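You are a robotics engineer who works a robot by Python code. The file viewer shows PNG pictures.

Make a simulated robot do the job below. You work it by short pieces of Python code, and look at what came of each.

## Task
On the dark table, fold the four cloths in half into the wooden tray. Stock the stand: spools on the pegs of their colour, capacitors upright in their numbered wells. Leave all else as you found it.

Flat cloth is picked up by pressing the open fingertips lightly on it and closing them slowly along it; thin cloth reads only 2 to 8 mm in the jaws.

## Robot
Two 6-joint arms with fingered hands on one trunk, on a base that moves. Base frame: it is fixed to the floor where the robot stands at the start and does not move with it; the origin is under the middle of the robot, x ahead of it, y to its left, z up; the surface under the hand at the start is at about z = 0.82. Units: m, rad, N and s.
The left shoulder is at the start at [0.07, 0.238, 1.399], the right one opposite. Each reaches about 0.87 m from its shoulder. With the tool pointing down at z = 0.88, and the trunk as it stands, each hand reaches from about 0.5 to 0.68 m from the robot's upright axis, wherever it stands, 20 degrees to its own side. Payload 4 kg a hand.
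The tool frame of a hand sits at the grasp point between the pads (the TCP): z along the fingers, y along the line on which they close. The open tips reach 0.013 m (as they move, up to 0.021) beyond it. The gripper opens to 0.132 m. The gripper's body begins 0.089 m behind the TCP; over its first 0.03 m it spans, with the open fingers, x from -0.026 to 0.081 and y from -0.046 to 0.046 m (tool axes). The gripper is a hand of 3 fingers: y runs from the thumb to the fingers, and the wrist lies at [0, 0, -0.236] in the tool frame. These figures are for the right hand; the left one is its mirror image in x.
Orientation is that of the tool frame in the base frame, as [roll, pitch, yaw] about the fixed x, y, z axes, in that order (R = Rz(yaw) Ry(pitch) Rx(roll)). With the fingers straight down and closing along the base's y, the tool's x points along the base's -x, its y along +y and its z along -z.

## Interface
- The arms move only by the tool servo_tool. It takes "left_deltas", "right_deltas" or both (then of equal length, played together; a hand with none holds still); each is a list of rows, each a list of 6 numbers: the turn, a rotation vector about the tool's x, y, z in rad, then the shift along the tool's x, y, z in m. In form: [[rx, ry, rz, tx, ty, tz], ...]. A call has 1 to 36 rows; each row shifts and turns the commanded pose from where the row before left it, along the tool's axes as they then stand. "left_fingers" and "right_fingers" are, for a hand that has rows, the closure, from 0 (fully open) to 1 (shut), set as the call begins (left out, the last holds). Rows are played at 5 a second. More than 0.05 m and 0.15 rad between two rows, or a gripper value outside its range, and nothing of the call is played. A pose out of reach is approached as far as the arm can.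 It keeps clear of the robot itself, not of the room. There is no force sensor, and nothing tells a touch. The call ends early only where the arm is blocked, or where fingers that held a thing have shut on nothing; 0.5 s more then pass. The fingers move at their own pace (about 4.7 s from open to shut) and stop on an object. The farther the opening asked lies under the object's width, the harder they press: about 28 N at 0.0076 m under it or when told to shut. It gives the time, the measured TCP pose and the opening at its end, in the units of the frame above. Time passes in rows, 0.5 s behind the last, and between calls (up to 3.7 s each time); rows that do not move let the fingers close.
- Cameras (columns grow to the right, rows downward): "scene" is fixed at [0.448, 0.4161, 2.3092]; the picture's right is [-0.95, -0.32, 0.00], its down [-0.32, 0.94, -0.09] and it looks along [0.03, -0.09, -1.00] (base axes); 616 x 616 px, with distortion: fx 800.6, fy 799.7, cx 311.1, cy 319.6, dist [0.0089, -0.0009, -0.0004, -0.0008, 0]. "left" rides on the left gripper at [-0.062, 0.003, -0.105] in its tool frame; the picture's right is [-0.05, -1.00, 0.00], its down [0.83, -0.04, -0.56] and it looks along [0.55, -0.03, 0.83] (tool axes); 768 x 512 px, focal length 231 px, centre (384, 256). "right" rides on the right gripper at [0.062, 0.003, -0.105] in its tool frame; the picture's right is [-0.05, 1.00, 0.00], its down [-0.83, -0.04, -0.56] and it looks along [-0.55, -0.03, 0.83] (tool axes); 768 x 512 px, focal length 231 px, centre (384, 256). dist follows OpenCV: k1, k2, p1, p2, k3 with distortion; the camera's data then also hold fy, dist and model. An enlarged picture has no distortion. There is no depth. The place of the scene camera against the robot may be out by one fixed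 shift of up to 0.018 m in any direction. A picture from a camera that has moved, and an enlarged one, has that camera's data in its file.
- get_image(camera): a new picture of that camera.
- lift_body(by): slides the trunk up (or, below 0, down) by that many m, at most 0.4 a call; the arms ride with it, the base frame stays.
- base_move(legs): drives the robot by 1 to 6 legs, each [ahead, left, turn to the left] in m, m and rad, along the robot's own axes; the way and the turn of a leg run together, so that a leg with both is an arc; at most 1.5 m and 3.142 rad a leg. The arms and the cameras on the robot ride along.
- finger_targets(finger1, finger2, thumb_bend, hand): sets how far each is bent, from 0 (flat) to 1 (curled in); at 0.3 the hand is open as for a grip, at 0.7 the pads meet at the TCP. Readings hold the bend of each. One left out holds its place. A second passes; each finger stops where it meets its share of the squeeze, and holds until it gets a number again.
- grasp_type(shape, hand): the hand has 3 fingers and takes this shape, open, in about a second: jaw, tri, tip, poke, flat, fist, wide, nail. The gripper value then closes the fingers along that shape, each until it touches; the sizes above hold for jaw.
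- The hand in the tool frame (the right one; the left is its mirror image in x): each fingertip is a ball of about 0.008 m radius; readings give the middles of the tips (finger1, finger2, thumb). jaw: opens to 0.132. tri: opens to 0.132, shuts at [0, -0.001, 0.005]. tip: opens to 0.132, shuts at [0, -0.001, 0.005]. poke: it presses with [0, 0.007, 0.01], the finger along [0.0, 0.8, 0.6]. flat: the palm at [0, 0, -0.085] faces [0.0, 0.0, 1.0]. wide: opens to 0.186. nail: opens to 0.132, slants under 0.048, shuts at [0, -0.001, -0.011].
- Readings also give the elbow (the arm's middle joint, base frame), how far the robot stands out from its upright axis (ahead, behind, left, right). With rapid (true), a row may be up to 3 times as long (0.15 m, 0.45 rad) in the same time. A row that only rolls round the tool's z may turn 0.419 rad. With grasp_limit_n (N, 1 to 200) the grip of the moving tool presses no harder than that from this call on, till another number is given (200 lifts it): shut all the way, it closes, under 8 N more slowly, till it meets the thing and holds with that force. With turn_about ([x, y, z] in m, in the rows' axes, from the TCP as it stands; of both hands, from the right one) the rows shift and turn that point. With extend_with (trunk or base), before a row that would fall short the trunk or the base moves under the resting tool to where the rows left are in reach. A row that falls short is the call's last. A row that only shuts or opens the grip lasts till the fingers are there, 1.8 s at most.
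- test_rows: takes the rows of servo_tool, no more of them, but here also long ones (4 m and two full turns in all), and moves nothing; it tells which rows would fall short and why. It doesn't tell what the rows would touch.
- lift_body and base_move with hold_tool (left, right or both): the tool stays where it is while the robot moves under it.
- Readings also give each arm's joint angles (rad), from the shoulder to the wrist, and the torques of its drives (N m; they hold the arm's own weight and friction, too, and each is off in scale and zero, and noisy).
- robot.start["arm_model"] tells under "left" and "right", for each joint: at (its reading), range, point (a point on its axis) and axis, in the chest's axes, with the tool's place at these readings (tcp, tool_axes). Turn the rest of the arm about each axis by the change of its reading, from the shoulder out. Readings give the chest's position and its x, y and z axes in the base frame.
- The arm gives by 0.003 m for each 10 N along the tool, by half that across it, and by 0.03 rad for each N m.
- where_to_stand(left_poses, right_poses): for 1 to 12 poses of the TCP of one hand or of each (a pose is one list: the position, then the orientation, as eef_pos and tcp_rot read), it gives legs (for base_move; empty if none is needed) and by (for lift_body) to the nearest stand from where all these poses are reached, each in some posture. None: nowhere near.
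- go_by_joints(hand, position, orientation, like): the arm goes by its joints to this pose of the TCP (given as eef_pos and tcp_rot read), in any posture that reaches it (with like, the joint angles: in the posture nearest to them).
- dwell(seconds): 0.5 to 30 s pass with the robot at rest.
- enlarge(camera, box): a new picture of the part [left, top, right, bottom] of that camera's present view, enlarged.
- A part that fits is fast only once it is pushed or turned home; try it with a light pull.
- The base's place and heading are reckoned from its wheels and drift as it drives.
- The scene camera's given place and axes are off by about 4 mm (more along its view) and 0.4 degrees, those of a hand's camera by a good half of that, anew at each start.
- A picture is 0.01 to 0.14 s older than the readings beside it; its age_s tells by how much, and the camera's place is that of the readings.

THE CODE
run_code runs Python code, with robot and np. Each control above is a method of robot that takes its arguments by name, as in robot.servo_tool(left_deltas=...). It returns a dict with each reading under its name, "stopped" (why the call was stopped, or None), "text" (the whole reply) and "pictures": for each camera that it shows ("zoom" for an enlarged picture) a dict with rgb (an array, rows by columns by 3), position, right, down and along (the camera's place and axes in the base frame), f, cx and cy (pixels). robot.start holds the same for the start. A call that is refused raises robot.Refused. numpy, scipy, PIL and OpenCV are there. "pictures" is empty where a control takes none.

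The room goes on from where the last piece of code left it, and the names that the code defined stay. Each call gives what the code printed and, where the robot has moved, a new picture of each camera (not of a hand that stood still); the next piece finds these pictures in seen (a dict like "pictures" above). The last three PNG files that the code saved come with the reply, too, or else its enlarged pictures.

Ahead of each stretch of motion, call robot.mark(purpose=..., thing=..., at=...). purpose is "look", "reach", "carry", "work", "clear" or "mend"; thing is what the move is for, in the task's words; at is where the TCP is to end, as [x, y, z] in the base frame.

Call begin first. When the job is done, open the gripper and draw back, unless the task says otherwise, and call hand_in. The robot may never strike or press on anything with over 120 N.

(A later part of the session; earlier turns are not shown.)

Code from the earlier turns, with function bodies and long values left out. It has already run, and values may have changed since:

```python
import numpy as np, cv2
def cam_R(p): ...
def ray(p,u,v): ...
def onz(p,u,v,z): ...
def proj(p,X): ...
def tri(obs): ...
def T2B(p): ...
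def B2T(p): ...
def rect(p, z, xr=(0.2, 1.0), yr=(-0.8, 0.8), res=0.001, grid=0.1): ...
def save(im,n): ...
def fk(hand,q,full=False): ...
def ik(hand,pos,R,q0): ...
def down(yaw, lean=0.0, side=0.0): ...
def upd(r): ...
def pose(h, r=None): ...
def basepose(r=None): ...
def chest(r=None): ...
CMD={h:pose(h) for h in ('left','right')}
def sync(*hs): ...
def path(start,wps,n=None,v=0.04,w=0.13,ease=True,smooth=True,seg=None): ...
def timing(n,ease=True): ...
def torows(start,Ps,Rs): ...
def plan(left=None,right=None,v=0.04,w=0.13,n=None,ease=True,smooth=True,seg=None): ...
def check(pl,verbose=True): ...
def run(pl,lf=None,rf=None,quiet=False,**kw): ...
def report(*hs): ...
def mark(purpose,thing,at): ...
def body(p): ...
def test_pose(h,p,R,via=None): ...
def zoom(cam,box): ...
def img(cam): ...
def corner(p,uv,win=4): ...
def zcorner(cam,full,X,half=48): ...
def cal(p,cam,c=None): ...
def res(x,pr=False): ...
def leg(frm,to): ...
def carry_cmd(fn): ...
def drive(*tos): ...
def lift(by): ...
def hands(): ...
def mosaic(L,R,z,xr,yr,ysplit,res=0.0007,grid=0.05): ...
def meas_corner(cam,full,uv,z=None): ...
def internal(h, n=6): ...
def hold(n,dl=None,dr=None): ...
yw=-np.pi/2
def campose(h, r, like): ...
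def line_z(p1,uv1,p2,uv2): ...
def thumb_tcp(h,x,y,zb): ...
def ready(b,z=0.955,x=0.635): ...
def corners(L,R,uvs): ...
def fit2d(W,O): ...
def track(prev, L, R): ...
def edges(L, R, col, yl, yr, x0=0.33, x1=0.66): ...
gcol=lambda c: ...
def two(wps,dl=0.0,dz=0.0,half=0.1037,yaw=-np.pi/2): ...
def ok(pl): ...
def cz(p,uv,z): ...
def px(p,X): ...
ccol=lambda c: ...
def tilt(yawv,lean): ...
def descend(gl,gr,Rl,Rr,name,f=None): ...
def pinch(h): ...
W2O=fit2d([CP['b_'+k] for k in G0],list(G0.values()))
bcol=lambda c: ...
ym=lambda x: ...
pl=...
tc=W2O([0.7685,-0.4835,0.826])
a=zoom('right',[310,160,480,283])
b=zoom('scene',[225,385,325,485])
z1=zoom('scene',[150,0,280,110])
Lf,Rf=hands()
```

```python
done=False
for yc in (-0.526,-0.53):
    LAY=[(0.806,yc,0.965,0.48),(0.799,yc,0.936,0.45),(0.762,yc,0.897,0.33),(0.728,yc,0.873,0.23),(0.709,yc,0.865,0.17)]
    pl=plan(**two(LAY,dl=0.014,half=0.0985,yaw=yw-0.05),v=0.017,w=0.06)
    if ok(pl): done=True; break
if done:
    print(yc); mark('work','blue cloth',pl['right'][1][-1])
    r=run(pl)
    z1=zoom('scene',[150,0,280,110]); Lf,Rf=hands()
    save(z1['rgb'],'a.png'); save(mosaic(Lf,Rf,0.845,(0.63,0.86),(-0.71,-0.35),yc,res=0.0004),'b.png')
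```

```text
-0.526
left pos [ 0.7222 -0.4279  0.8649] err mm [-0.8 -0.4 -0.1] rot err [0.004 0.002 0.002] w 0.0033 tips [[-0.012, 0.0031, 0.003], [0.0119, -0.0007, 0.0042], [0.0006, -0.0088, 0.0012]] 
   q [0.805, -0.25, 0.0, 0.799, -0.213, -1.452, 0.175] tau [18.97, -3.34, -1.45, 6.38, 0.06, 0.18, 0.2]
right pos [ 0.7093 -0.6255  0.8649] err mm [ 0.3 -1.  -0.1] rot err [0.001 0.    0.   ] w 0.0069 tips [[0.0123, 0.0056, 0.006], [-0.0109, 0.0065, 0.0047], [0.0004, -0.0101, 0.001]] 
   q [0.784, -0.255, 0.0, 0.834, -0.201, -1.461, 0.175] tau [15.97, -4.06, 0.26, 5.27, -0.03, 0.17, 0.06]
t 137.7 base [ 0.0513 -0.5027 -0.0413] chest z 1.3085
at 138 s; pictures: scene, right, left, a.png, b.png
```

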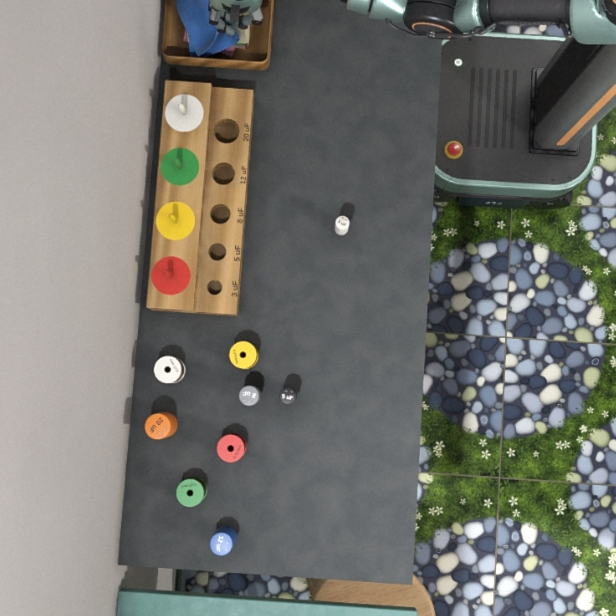

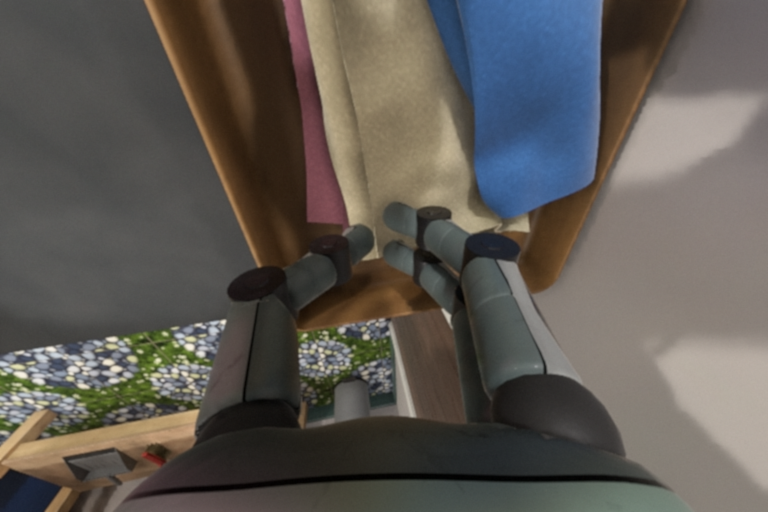

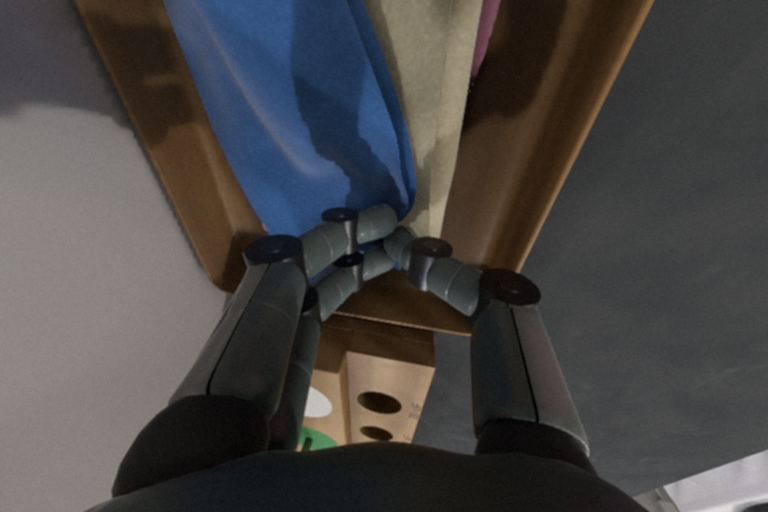

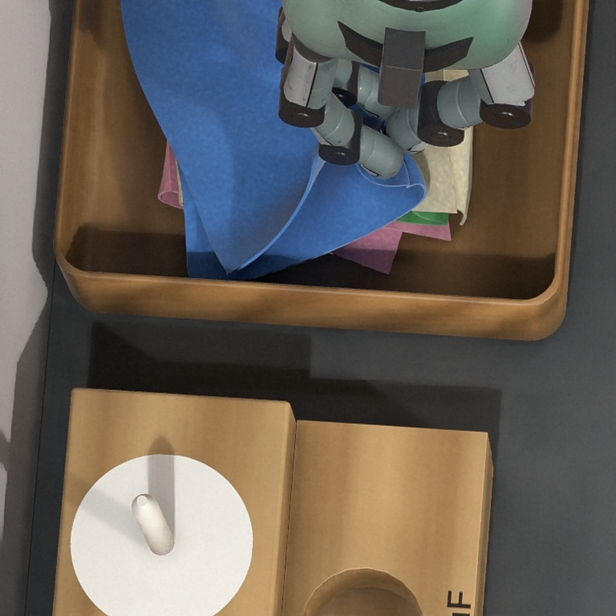

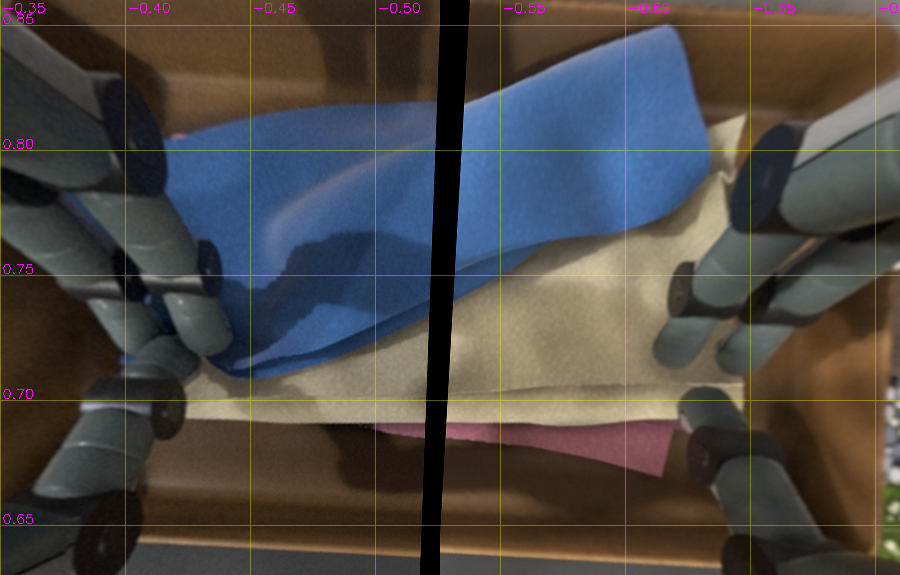

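```python
B1=dict(L=Lf,R=Rf)
a=zoom('right',[400,0,680,250]); b=zoom('left',[140,0,440,260]); c=zoom('scene',[160,0,260,70])
B1['Rz']=cal(a,'right');B1['Lz']=cal(b,'left')
save(a['rgb'],'a.png'); save(b['rgb'],'b.png'); save(c['rgb'],'c.png')
```

```text
at 138 s; pictures: a.png, b.png, c.png
```

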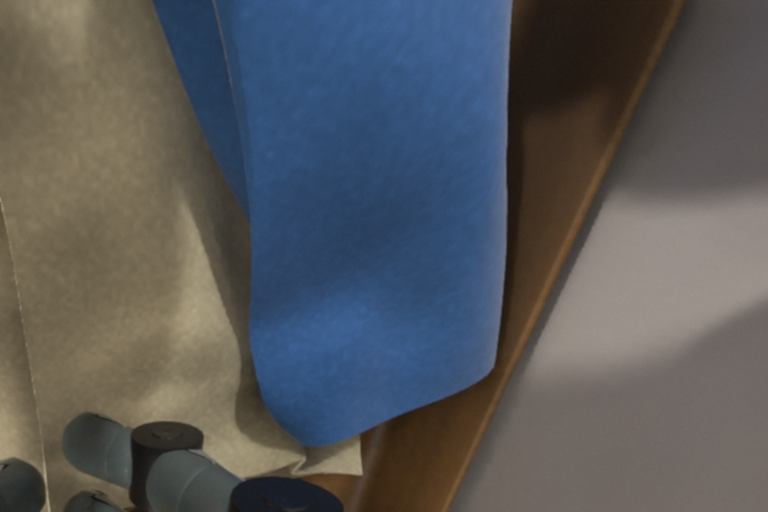

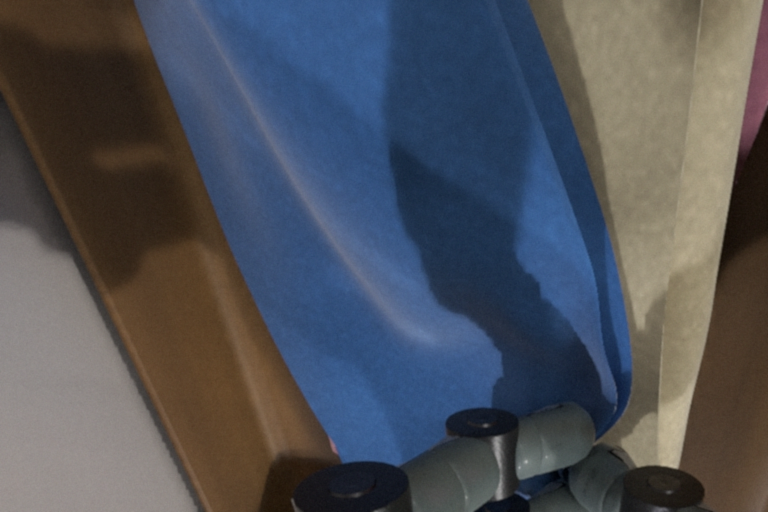

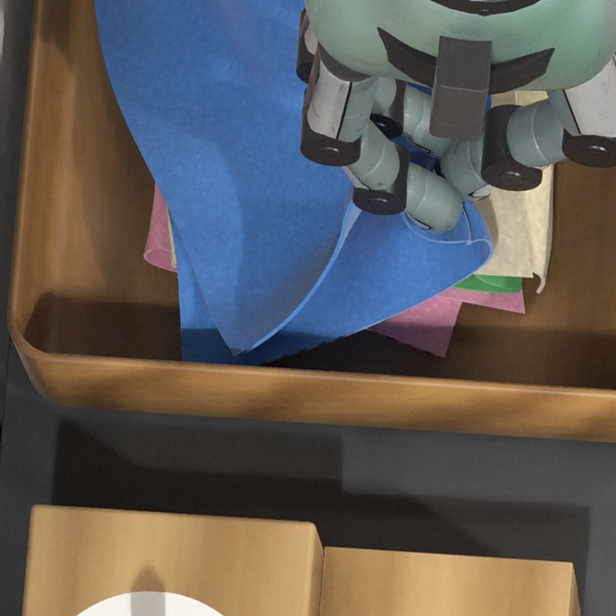

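```python
pR=CMD['right'][0]
pl=plan(right=[(pR+[0.012,0.003,0.025],down(yw-0.03,0.22)),(np.array([0.765,-0.612,0.91]),down(yw+0.05,0.37))],v=0.018,w=0.06)
if ok(pl):
    mark('mend','blue cloth',pl['right'][1][-1])
    r=run(pl,rf=0.66)
    B2=dict(R=cal(img('right'),'right')); a=zoom('right',[280,40,580,280]); B2['Rz']=cal(a,'right'); save(a['rgb'],'a.png')
```

```text
right pos [ 0.7654 -0.6123  0.9098] err mm [ 0.4 -0.3 -0.2] rot err [ 0.002  0.001 -0.003] w 0.0444 tips [[0.0117, 0.03, 0.0057], [-0.012, 0.031, 0.0058], [-0.0001, -0.0314, 0.0043]] 
   q [0.85, -0.278, 0.0, 0.813, -0.234, -1.311, 0.099] tau [15.77, -3.37, 0.2, 5.97, 0.0, 0.34, 0.05]
t 139.6 base [ 0.0513 -0.5027 -0.0413] chest z 1.3084
at 140 s; pictures: scene, right, a.png
```

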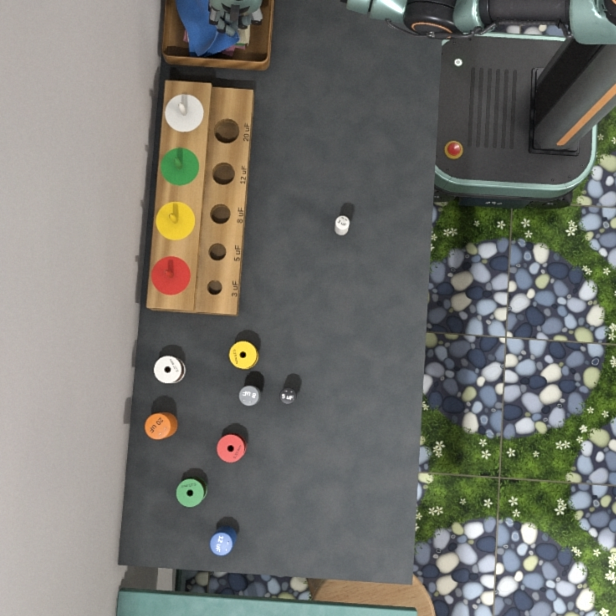

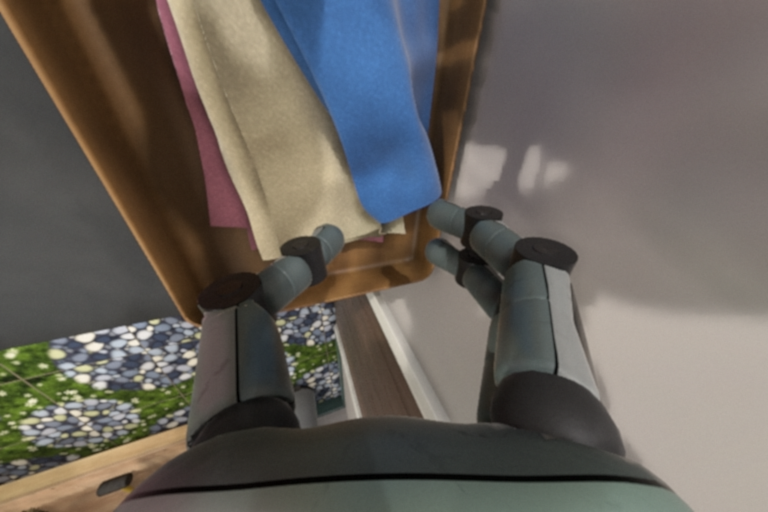

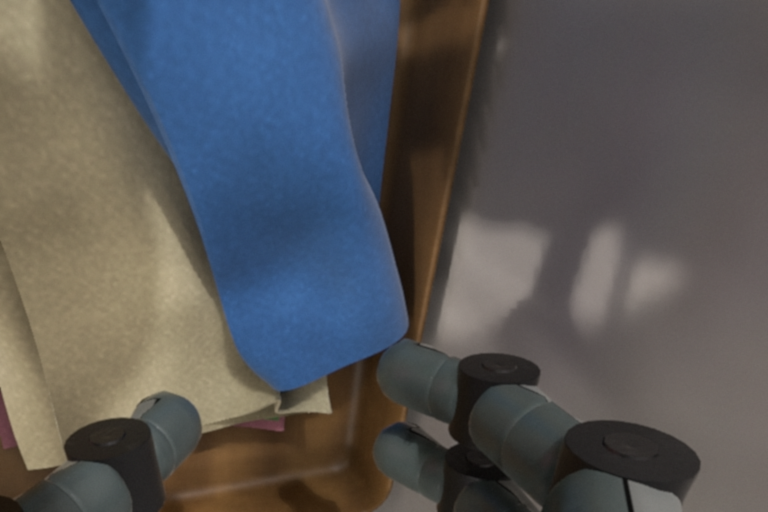

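```python
from scipy.ndimage import uniform_filter, gaussian_filter
for n,a_,b_ in (('edge low',(313,445),(285,391)),('far corner',(492,375),(405,335)),('cream corner',(362,475),(331,413)),('cream crease',(293,466),(277,410))):
    X,e=tri([(B1['Rz'],*a_),(B2['Rz'],*b_)]); print(n,B2T(X),np.round(e[0],4))
def sweep(p1,p2,xr,yr,zs,res=0.0004,win=21):
    best=None; sc=[]
    for z in zs:
        g=[]
        for p in (p1,p2):
            im=rect(p,z,xr,yr,res,0).astype(np.float32).mean(2); im=np.log(im+5); im=gaussian_filter(im,0.9)-gaussian_filter(im,3.5); g.append(np.clip(im,-0.02,0.02))
        n=uniform_filter(g[0]*g[1],win)/np.sqrt(uniform_filter(g[0]**2,win)*uniform_filter(g[1]**2,win)+1e-12); sc.append(n)
    sc=np.array(sc); return np.array(zs)[sc.argmax(0)],sc.max(0)
xr,yr=(0.70,0.85),(-0.66,-0.54)
H,Cf=sweep(B1['Rz'],B2['Rz'],xr,yr,np.arange(0.822,0.90,0.001))
col=cv2.applyColorMap(np.uint8(np.clip((H-0.82)/0.07,0,1)*255),cv2.COLORMAP_TURBO)[:,:,::-1].copy(); col[Cf<0.45]=0
save(cv2.resize(np.hstack([col,rect(B2['Rz'],0.86,xr,yr,0.0004,0.02)]),None,fx=2,fy=2),'a.png')
for y in (-0.57,-0.585,-0.60,-0.615):
    j=int((yr[1]-y)/0.0004); print(y,' '.join('%.3f:%s'%(x,('%.3f'%H[int((xr[1]-x)/0.0004),j]) if Cf[int((xr[1]-x)/0.0004),j]>0.45 else '  -  ') for x in np.arange(0.72,0.84,0.008)))
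```

```text
edge low [ 0.7864 -0.6286  0.8545] 0.0003
far corner [ 0.831  -0.6117  0.8614] 0.0004
cream corner [ 0.8061 -0.6422  0.8541] 0.0
cream crease [ 0.7851 -0.6384  0.849 ] 0.0008
-0.57 0.720:0.843 0.728:0.843 0.736:0.843 0.744:0.843 0.752:0.841 0.760:0.856 0.768:0.857 0.776:0.859 0.784:0.863 0.792:0.866 0.800:0.868 0.808:0.875 0.816:0.861 0.824:0.897 0.832:  -  
-0.585 0.720:0.839 0.728:0.840 0.736:0.840 0.744:0.842 0.752:0.843 0.760:0.842 0.768:0.851 0.776:0.851 0.784:0.853 0.792:0.857 0.800:0.861 0.808:0.866 0.816:0.873 0.824:0.859 0.832:0.896
-0.6 0.720:0.839 0.728:0.839 0.736:0.840 0.744:0.841 0.752:0.843 0.760:0.842 0.768:0.842 0.776:0.850 0.784:0.853 0.792:0.855 0.800:0.857 0.808:0.860 0.816:0.864 0.824:0.860 0.832:0.882
-0.615 0.720:0.899 0.728:  -   0.736:  -   0.744:0.838 0.752:0.839 0.760:0.839 0.768:0.839 0.776:0.855 0.784:0.858 0.792:0.859 0.800:0.859 0.808:0.859 0.816:0.860 0.824:0.861 0.832:  -
at 140 s; pictures: a.png
```

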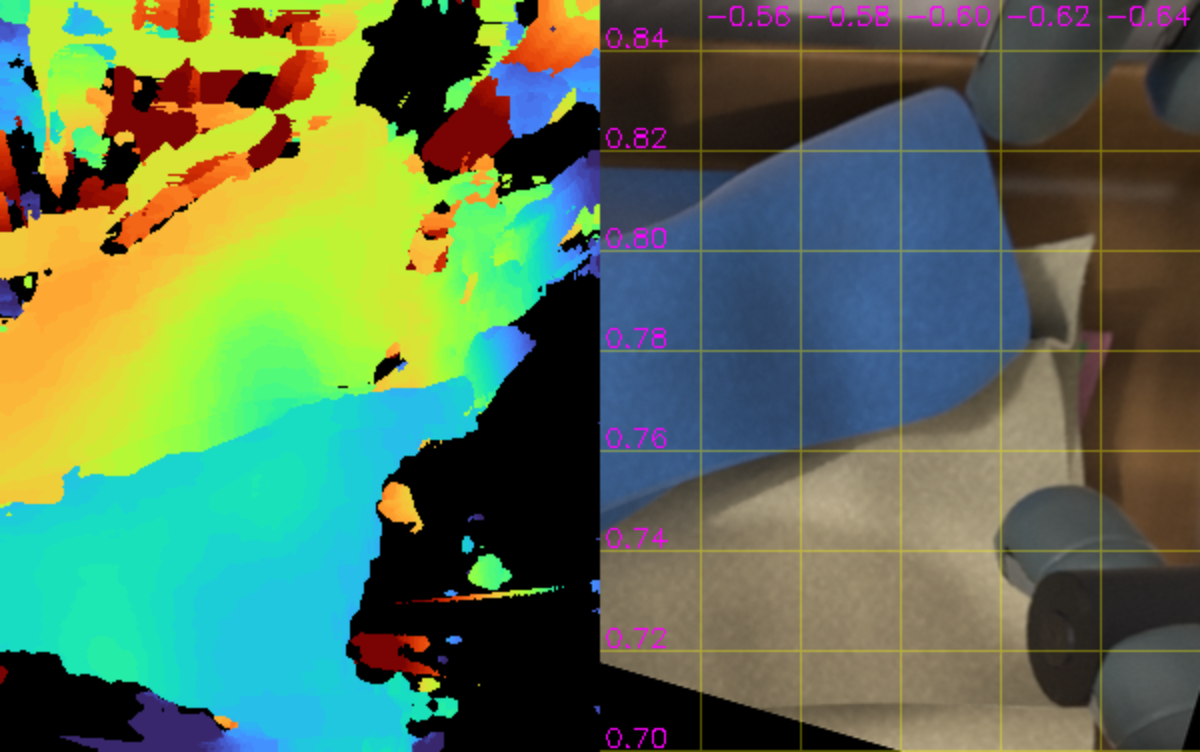

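```python
Rm=tilt(yw+0.17,0.33)
def tcp_for_thumb(P,R,ty): return np.array(P)-R@np.array([0,ty,0.004])
m1=tcp_for_thumb([0.755,-0.606,0.8505],Rm,-0.025); print(m1,m1+Rm@[0.012,0.025,0.005],m1+Rm@[-0.012,0.025,0.005])
pl=plan(right=[(m1+[-0.002,0,0.02],Rm),(m1,Rm)],seg=[3,3],n=6)
if ok(pl):
    mark('mend','blue cloth',m1)
    r=run(pl,rf=0.745)
    a=zoom('right',[270,120,530,300]); save(a['rgb'],'a.png')
```

```text
[ 0.777  -0.6022  0.8624] [ 0.7999 -0.5861  0.8658] [ 0.804  -0.6098  0.8658]
right hand would fall short: row 5 (row 5: the arm is stretched; short by 0.008 m and 0.0 rad; the last pose is in reach with the trunk moved by -0.05 m; with extend_with the robot looks for a place from which the rows are in reach)
right fingertips at the last pose, as now bent (base frame): [[0.93, -0.355, 0.866], [0.941, -0.376, 0.867], [0.883, -0.39, 0.848]]
at 140 s; pictures: scene
```

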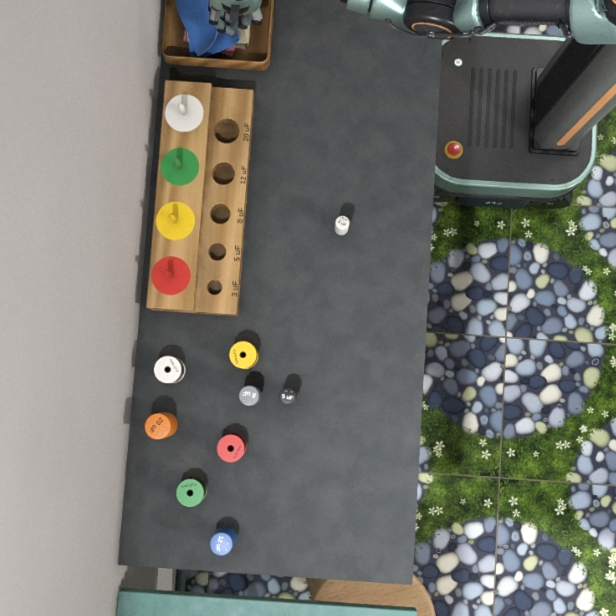

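```python
Rm=tilt(yw+0.15,0.385)
m1=tcp_for_thumb([0.755,-0.606,0.8505],Rm,-0.025); print(m1,m1+Rm@[0.012,0.025,0.005],m1+Rm@[-0.012,0.025,0.005])
pl=plan(right=[(m1+[-0.002,0,0.02],Rm),(m1,Rm)],seg=[3,3],n=6)
m2=m1+[-0.002,0,-0.0085]
print(robot.test_rows(right_deltas=pl['right'][0]+torows((m1,Rm),[m2],[Rm]))['text'][:200])
if ok(pl):
    mark('mend','blue cloth',m1)
    r=run(pl,rf=0.745)
    a=zoom('right',[270,120,530,300]); save(a['rgb'],'a.png')
```

```text
[ 0.7764 -0.6028  0.8636] [ 0.7994 -0.5872  0.8684] [ 0.803  -0.6109  0.8684]
every row is in reach
right fingertips at the last pose, as now bent (base frame): [[0.928, -0.356, 0.861], [0.939, -0.378, 0.861], [0.881, -0.39, 0.839]]
right pos [ 0.7759 -0.6031  0.8625] err mm [-0.5 -0.4 -1.1] rot err [ 0.003 -0.    -0.   ] w 0.0339 tips [[0.0125, 0.0256, 0.0054], [-0.012, 0.0252, 0.0044], [-0.0003, -0.0257, 0.0037]] 
   q [0.932, -0.246, 0.0, 0.515, -0.152, -1.073, 0.019] tau [17.08, -3.7, 0.19, 5.36, -0.02, 0.46, 0.07]
t 141.9 base [ 0.0513 -0.5027 -0.0413] chest z 1.3085
at 142 s; pictures: scene, right, a.png
```

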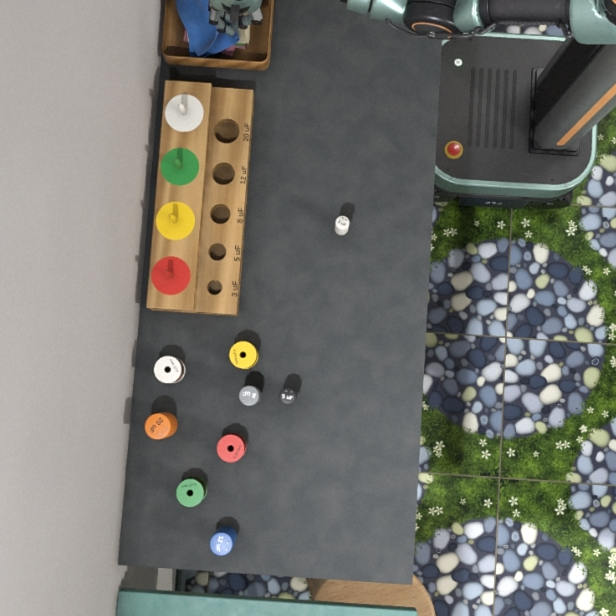

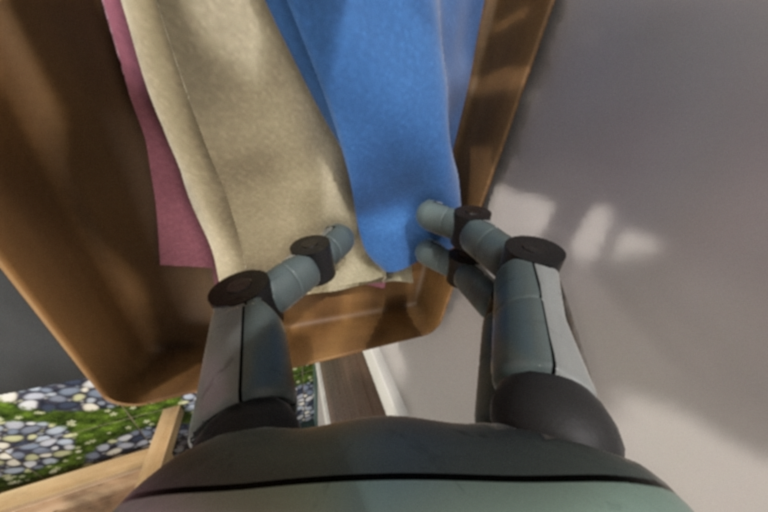

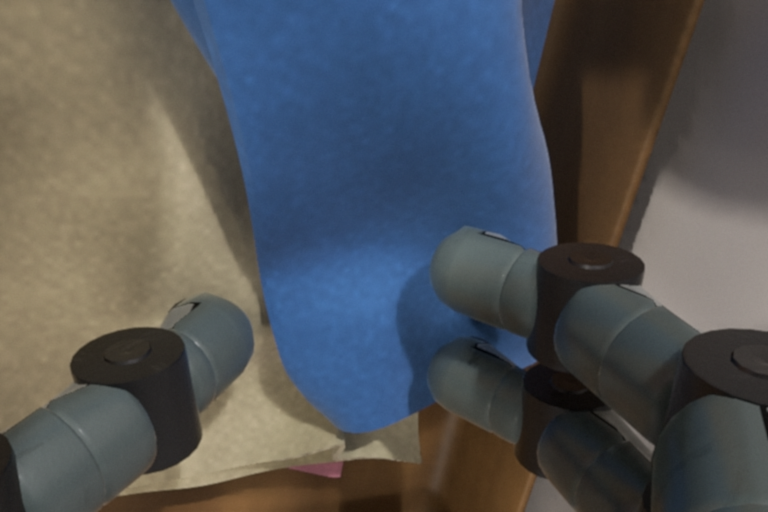

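```python
m2=m1+[-0.001,0,-0.0068]
pl=plan(right=[(m2,Rm)],n=6,ease=False)
for k in range(2):
    rows,Ps,Rs=pl['right']; pl['right']=(rows+[[0]*6],np.vstack([Ps,Ps[-1:]]),np.concatenate([Rs,Rs[-1:]]))
mark('mend','blue cloth',m2)
r=run(pl,rf=1.0)
a=zoom('right',[270,120,530,300]); save(a['rgb'],'a.png')
```

```text
right pos [ 0.7753 -0.6033  0.8563] err mm [-0.1 -0.5 -0.5] rot err [ 0.003 -0.    -0.   ] w 0.0 tips [[0.0115, 0.0035, 0.0073], [-0.0118, 0.0027, 0.0065], [0.0001, -0.0067, 0.0053]] 
   q [0.939, -0.244, 0.0, 0.482, -0.15, -1.047, 0.023] tau [16.64, -3.39, 0.27, 5.23, -0.01, 0.44, 0.06]
t 144.2 base [ 0.0513 -0.5027 -0.0413] chest z 1.3085
at 144 s; pictures: scene, right, a.png
```

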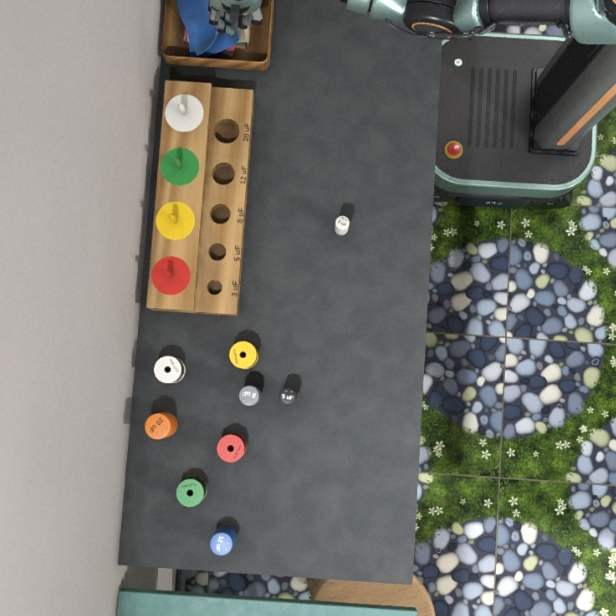

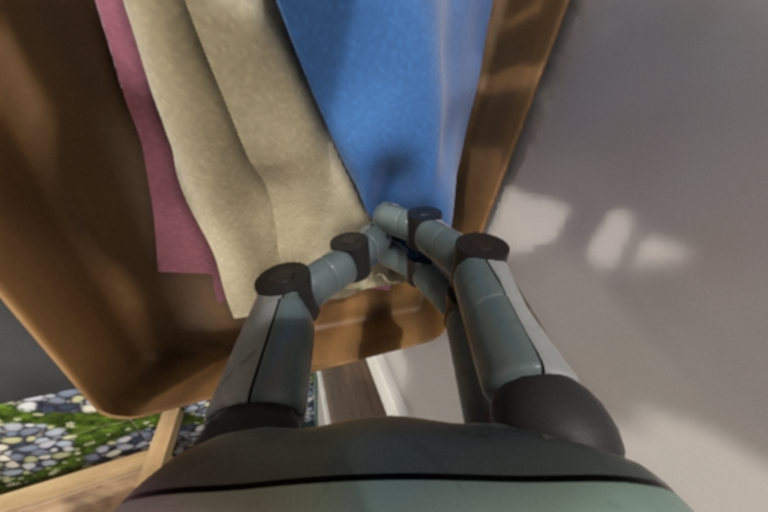

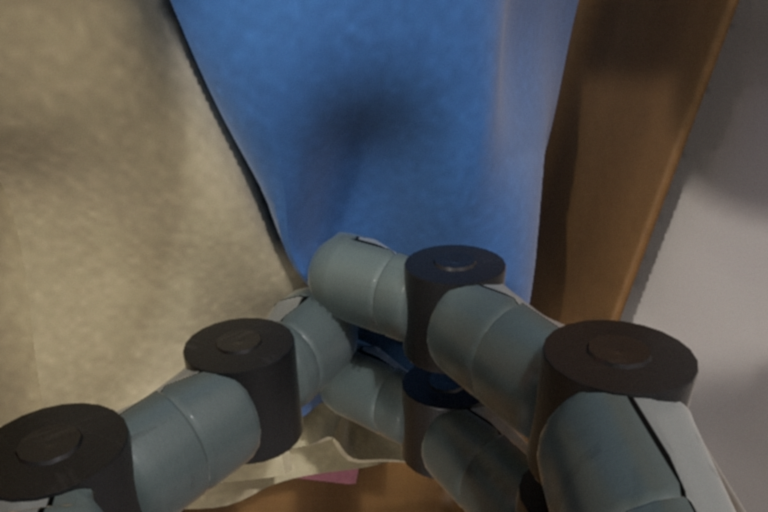

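```python
m3=m2+[-0.018,0.002,0.028]
pl=plan(right=[(m2+[-0.012,0,0.008],Rm),(m3,tilt(yw+0.08,0.35))],n=5)
if ok(pl):
    mark('mend','blue cloth',m3)
    r=run(pl)
    B3=dict(R=cal(img('right'),'right')); a=zoom('right',[200,80,540,340]); B3['Rz']=cal(a,'right'); save(a['rgb'],'a.png')
```

```text
right pos [ 0.7566 -0.602   0.8841] err mm [-0.8 -1.3 -0.7] rot err [ 0.004  0.005 -0.   ] w 0.0 tips [[0.0124, 0.0015, 0.0048], [-0.0125, 0.0015, 0.0056], [0.0006, -0.0064, 0.0042]] 
   q [0.838, -0.278, 0.0, 0.759, -0.208, -1.267, 0.077] tau [16.5, -3.39, 0.21, 5.49, 0.0, 0.4, 0.04]
t 145.9 base [ 0.0513 -0.5027 -0.0413] chest z 1.3084
at 146 s; pictures: scene, right, a.png
```

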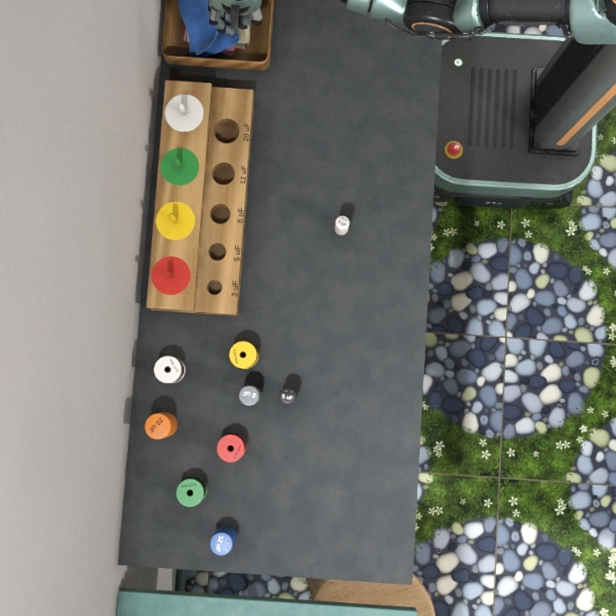

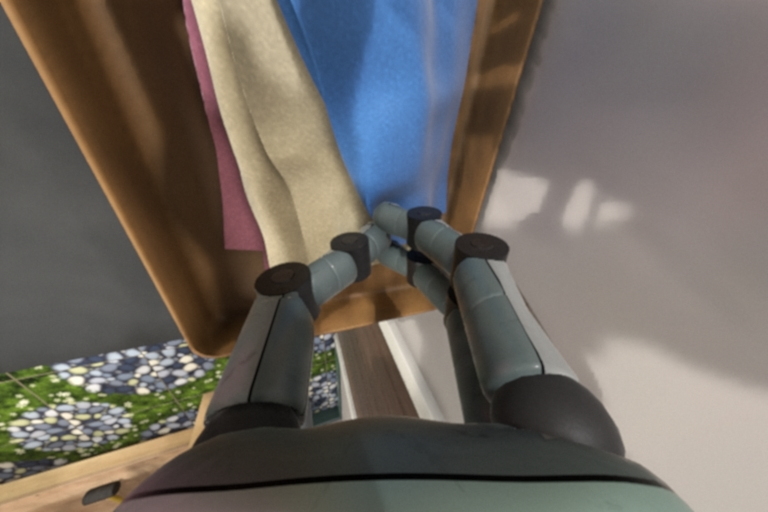

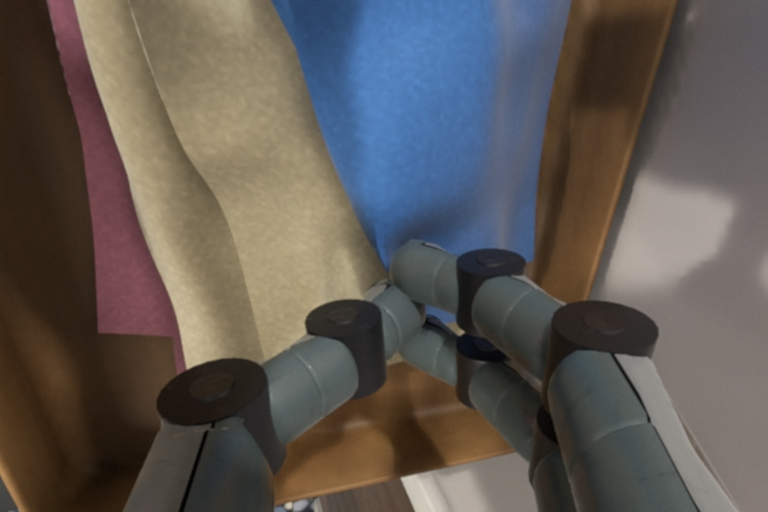

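```python
a=zoom('right',[330,180,458,265]); Ln=cal(img('left'),'left'); c=zoom('scene',[160,0,260,70])
save(np.vstack([a['rgb'],Ln['rgb']]),'a.png'); save(c['rgb'],'c.png')
xr,yr=(0.68,0.85),(-0.66,-0.50)
save(np.hstack([rect(B2['R'],0.85,xr,yr,0.0003,0.02),rect(B3['R'],0.85,xr,yr,0.0003,0.02)]),'b.png')
```

```text
at 146 s; pictures: a.png, c.png, b.png
```

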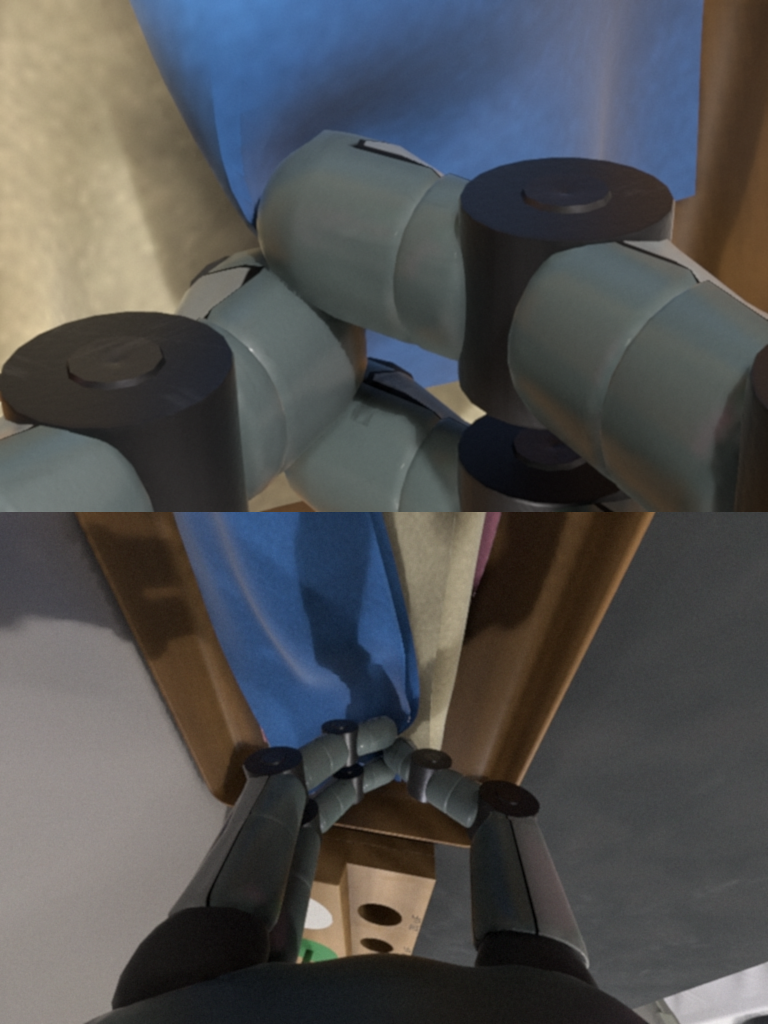

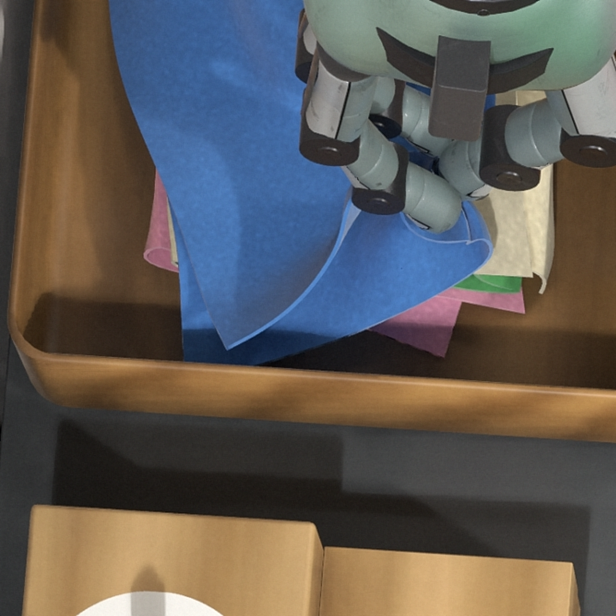

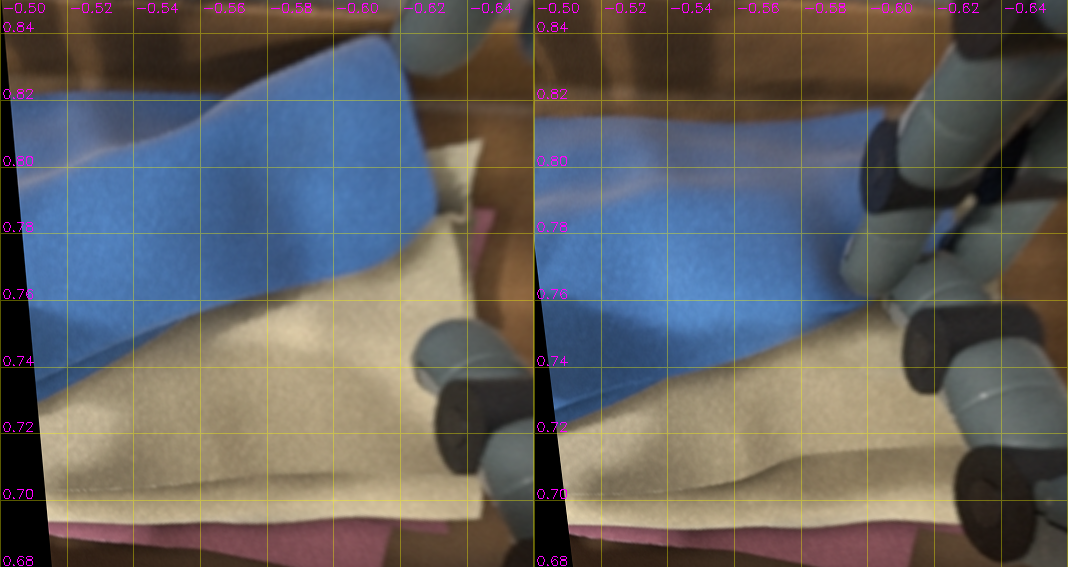

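```python
m4=m3+[-0.004,-0.004,0.03]
pl=plan(right=[(m4,tilt(yw+0.03,0.33))],n=4)
if ok(pl):
    mark('mend','blue cloth',m4)
    r=run(pl)
    B4=dict(R=cal(img('right'),'right')); a=zoom('right',[200,80,540,340]); B4['Rz']=cal(a,'right'); save(a['rgb'],'a.png')
```

```text
right pos [ 0.7539 -0.6053  0.9142] err mm [ 0.4 -0.6 -0.6] rot err [ 0.003  0.001 -0.   ] w 0.0 tips [[0.0122, 0.0019, 0.0061], [-0.0125, 0.0015, 0.0056], [0.0006, -0.0064, 0.0042]] 
   q [0.843, -0.288, 0.0, 0.848, -0.227, -1.379, 0.115] tau [16.11, -3.36, 0.22, 5.87, -0.01, 0.31, 0.08]
t 148.0 base [ 0.0513 -0.5027 -0.0413] chest z 1.3085
at 148 s; pictures: scene, right, a.png
```

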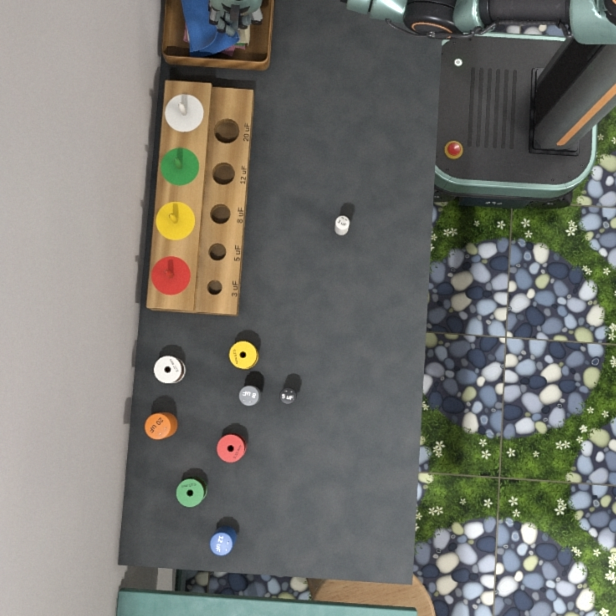

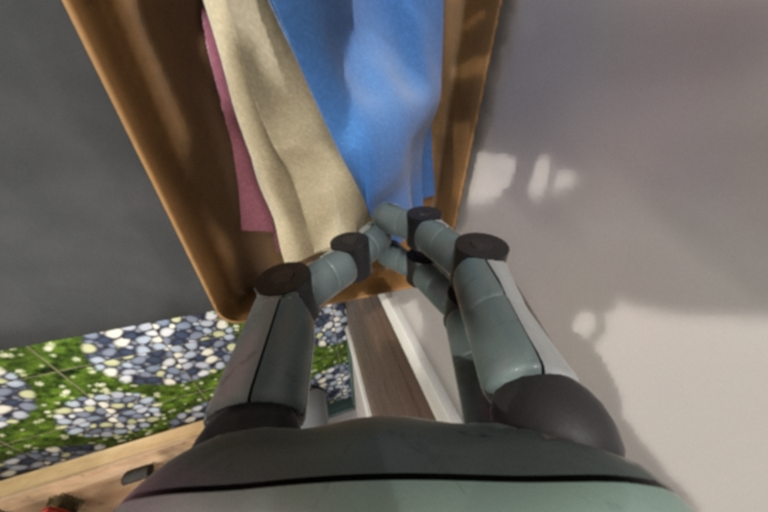

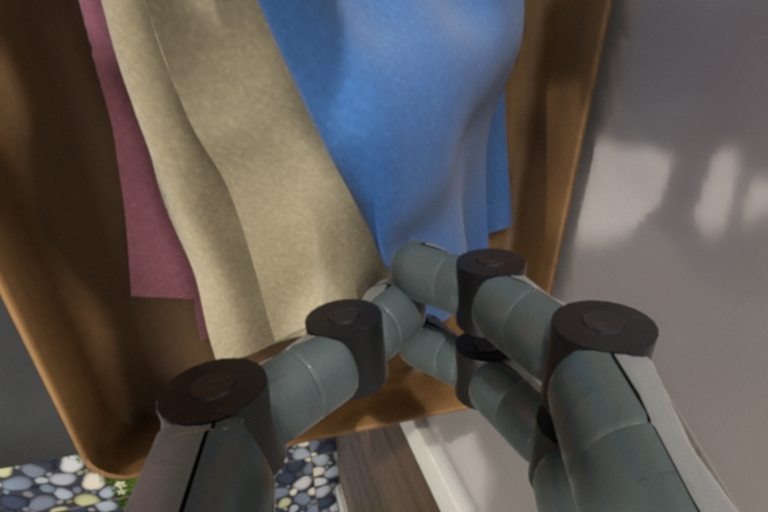

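```python
pl=plan(left=[(np.array([0.755,-0.430,0.925]),down(yw-0.05,0.3)),(np.array([0.806,-0.432,0.972]),down(yw-0.05,0.44))],
        right=[(np.array([0.768,-0.611,0.950]),down(yw-0.02,0.36)),(np.array([0.795,-0.619,0.985]),down(yw-0.05,0.44))],seg=[1,1],n=9)
if ok(pl):
    mark('mend','blue cloth',pl['right'][1][-1])
    r=run(pl)
    z1=zoom('scene',[150,0,280,110]); a=zoom('right',[280,0,500,280]); save(z1['rgb'],'a.png'); save(a['rgb'],'b.png')
```

```text
left pos [ 0.806  -0.432   0.9724] err mm [ 0.  -0.   0.4] rot err [0.002 0.003 0.001] w 0.0024 tips [[-0.012, 0.0031, 0.003], [0.0119, -0.0007, 0.0042], [0.0006, -0.0093, 0.0019]] 
   q [0.948, -0.257, 0.0, 0.822, -0.253, -1.353, 0.178] tau [20.45, -2.77, -2.01, 6.91, 0.11, 0.46, 0.19]
right pos [ 0.796  -0.6198  0.9844] err mm [ 1.  -0.8 -0.6] rot err [0.005 0.002 0.003] w 0.0 tips [[0.0125, 0.0024, 0.0051], [-0.0125, 0.0015, 0.0056], [0.0006, -0.0064, 0.0042]] 
   q [0.951, -0.267, 0.0, 0.848, -0.211, -1.375, 0.18] tau [16.54, -2.83, 0.2, 6.01, -0.05, 0.46, 0.03]
t 150.2 base [ 0.0513 -0.5027 -0.0413] chest z 1.3084
at 151 s; pictures: scene, right, left, a.png, b.png
```

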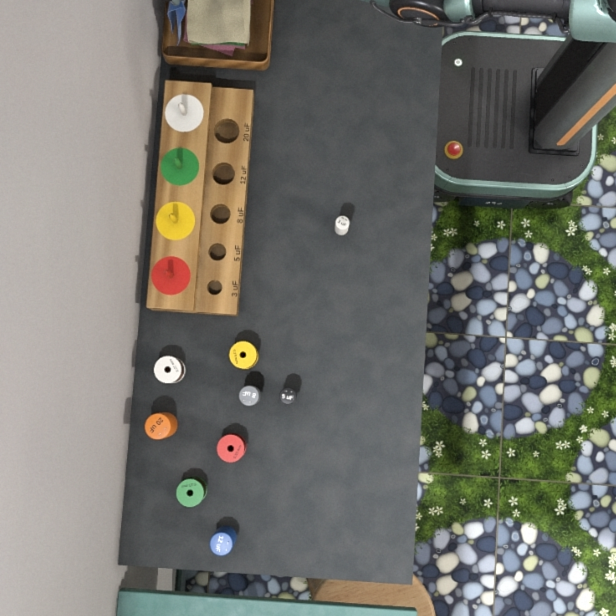

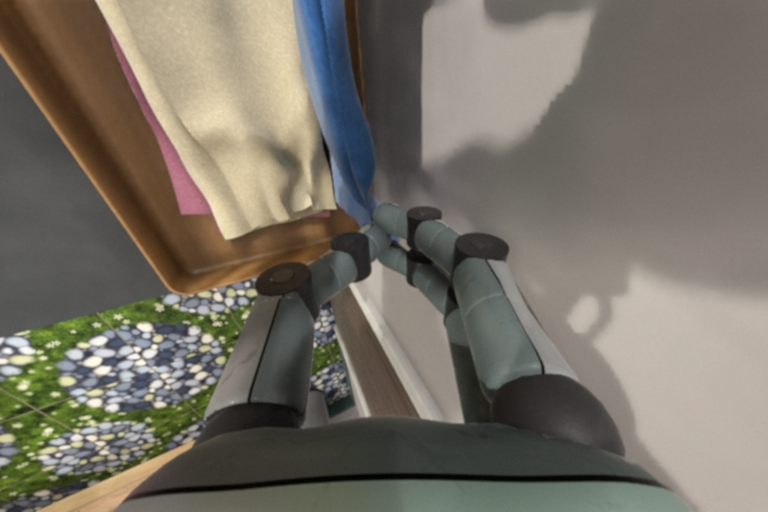

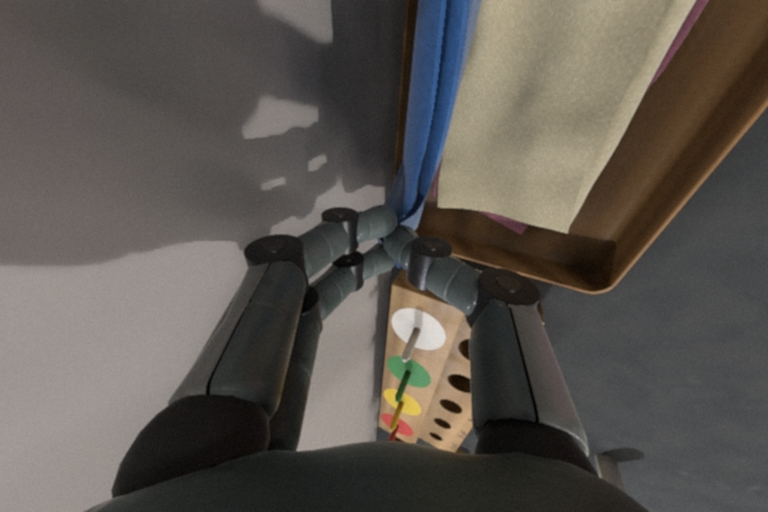

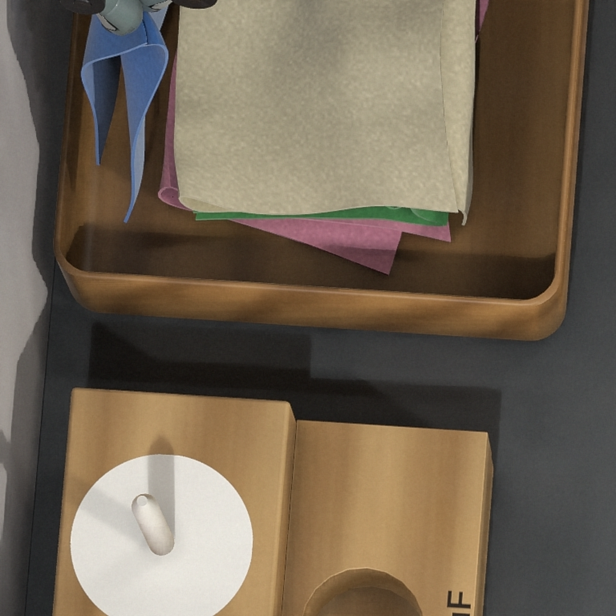

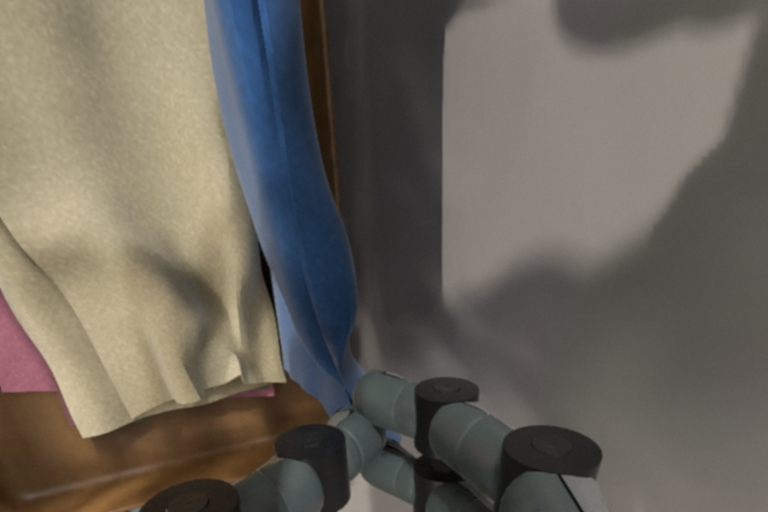

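```python
Y=yw-0.05
Lw=[(0.812,-0.430,0.950,0.46),(0.803,-0.429,0.930,0.43),(0.770,-0.428,0.896,0.32),(0.738,-0.428,0.873,0.22),(0.720,-0.428,0.865,0.17)]
Rw=[(0.801,-0.621,0.965,0.46),(0.790,-0.622,0.942,0.43),(0.753,-0.622,0.902,0.32),(0.718,-0.622,0.874,0.22),(0.699,-0.622,0.863,0.17)]
mk=lambda W:[(np.array(w[:3]),down(Y,w[3])) for w in W]
pl=plan(left=mk(Lw),right=mk(Rw),seg=[2,2.5,5,4,2],n=14)
if ok(pl):
    mark('work','blue cloth',pl['right'][1][-1])
    r=run(pl)
    z1=zoom('scene',[150,0,280,110]); Lf,Rf=hands()
    save(z1['rgb'],'a.png'); save(mosaic(Lf,Rf,0.848,(0.63,0.86),(-0.71,-0.35),-0.526,res=0.0004),'b.png')
```

```text
left pos [ 0.719 -0.429  0.865] err mm [-1. -1. -0.] rot err [-0.003  0.002  0.004] w 0.0024 tips [[-0.012, 0.0031, 0.003], [0.0119, -0.0007, 0.0042], [-0.0005, -0.0088, 0.0013]] 
   q [0.789, -0.251, 0.0, 0.827, -0.211, -1.463, 0.173] tau [18.98, -2.45, -1.96, 6.4, 0.05, 0.21, 0.19]
right pos [ 0.6993 -0.6228  0.8627] err mm [ 0.3 -0.8 -0.3] rot err [-0.001  0.    -0.002] w 0.0 tips [[0.0117, 0.0017, 0.006], [-0.0125, 0.0015, 0.0056], [0.0005, -0.0044, 0.0037]] 
   q [0.737, -0.267, 0.0, 0.904, -0.22, -1.487, 0.168] tau [14.79, -3.58, 0.22, 5.22, -0.16, 0.2, 0.1]
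t 154.7 base [ 0.0513 -0.5027 -0.0413] chest z 1.3085
at 155 s; pictures: scene, right, left, a.png, b.png
```

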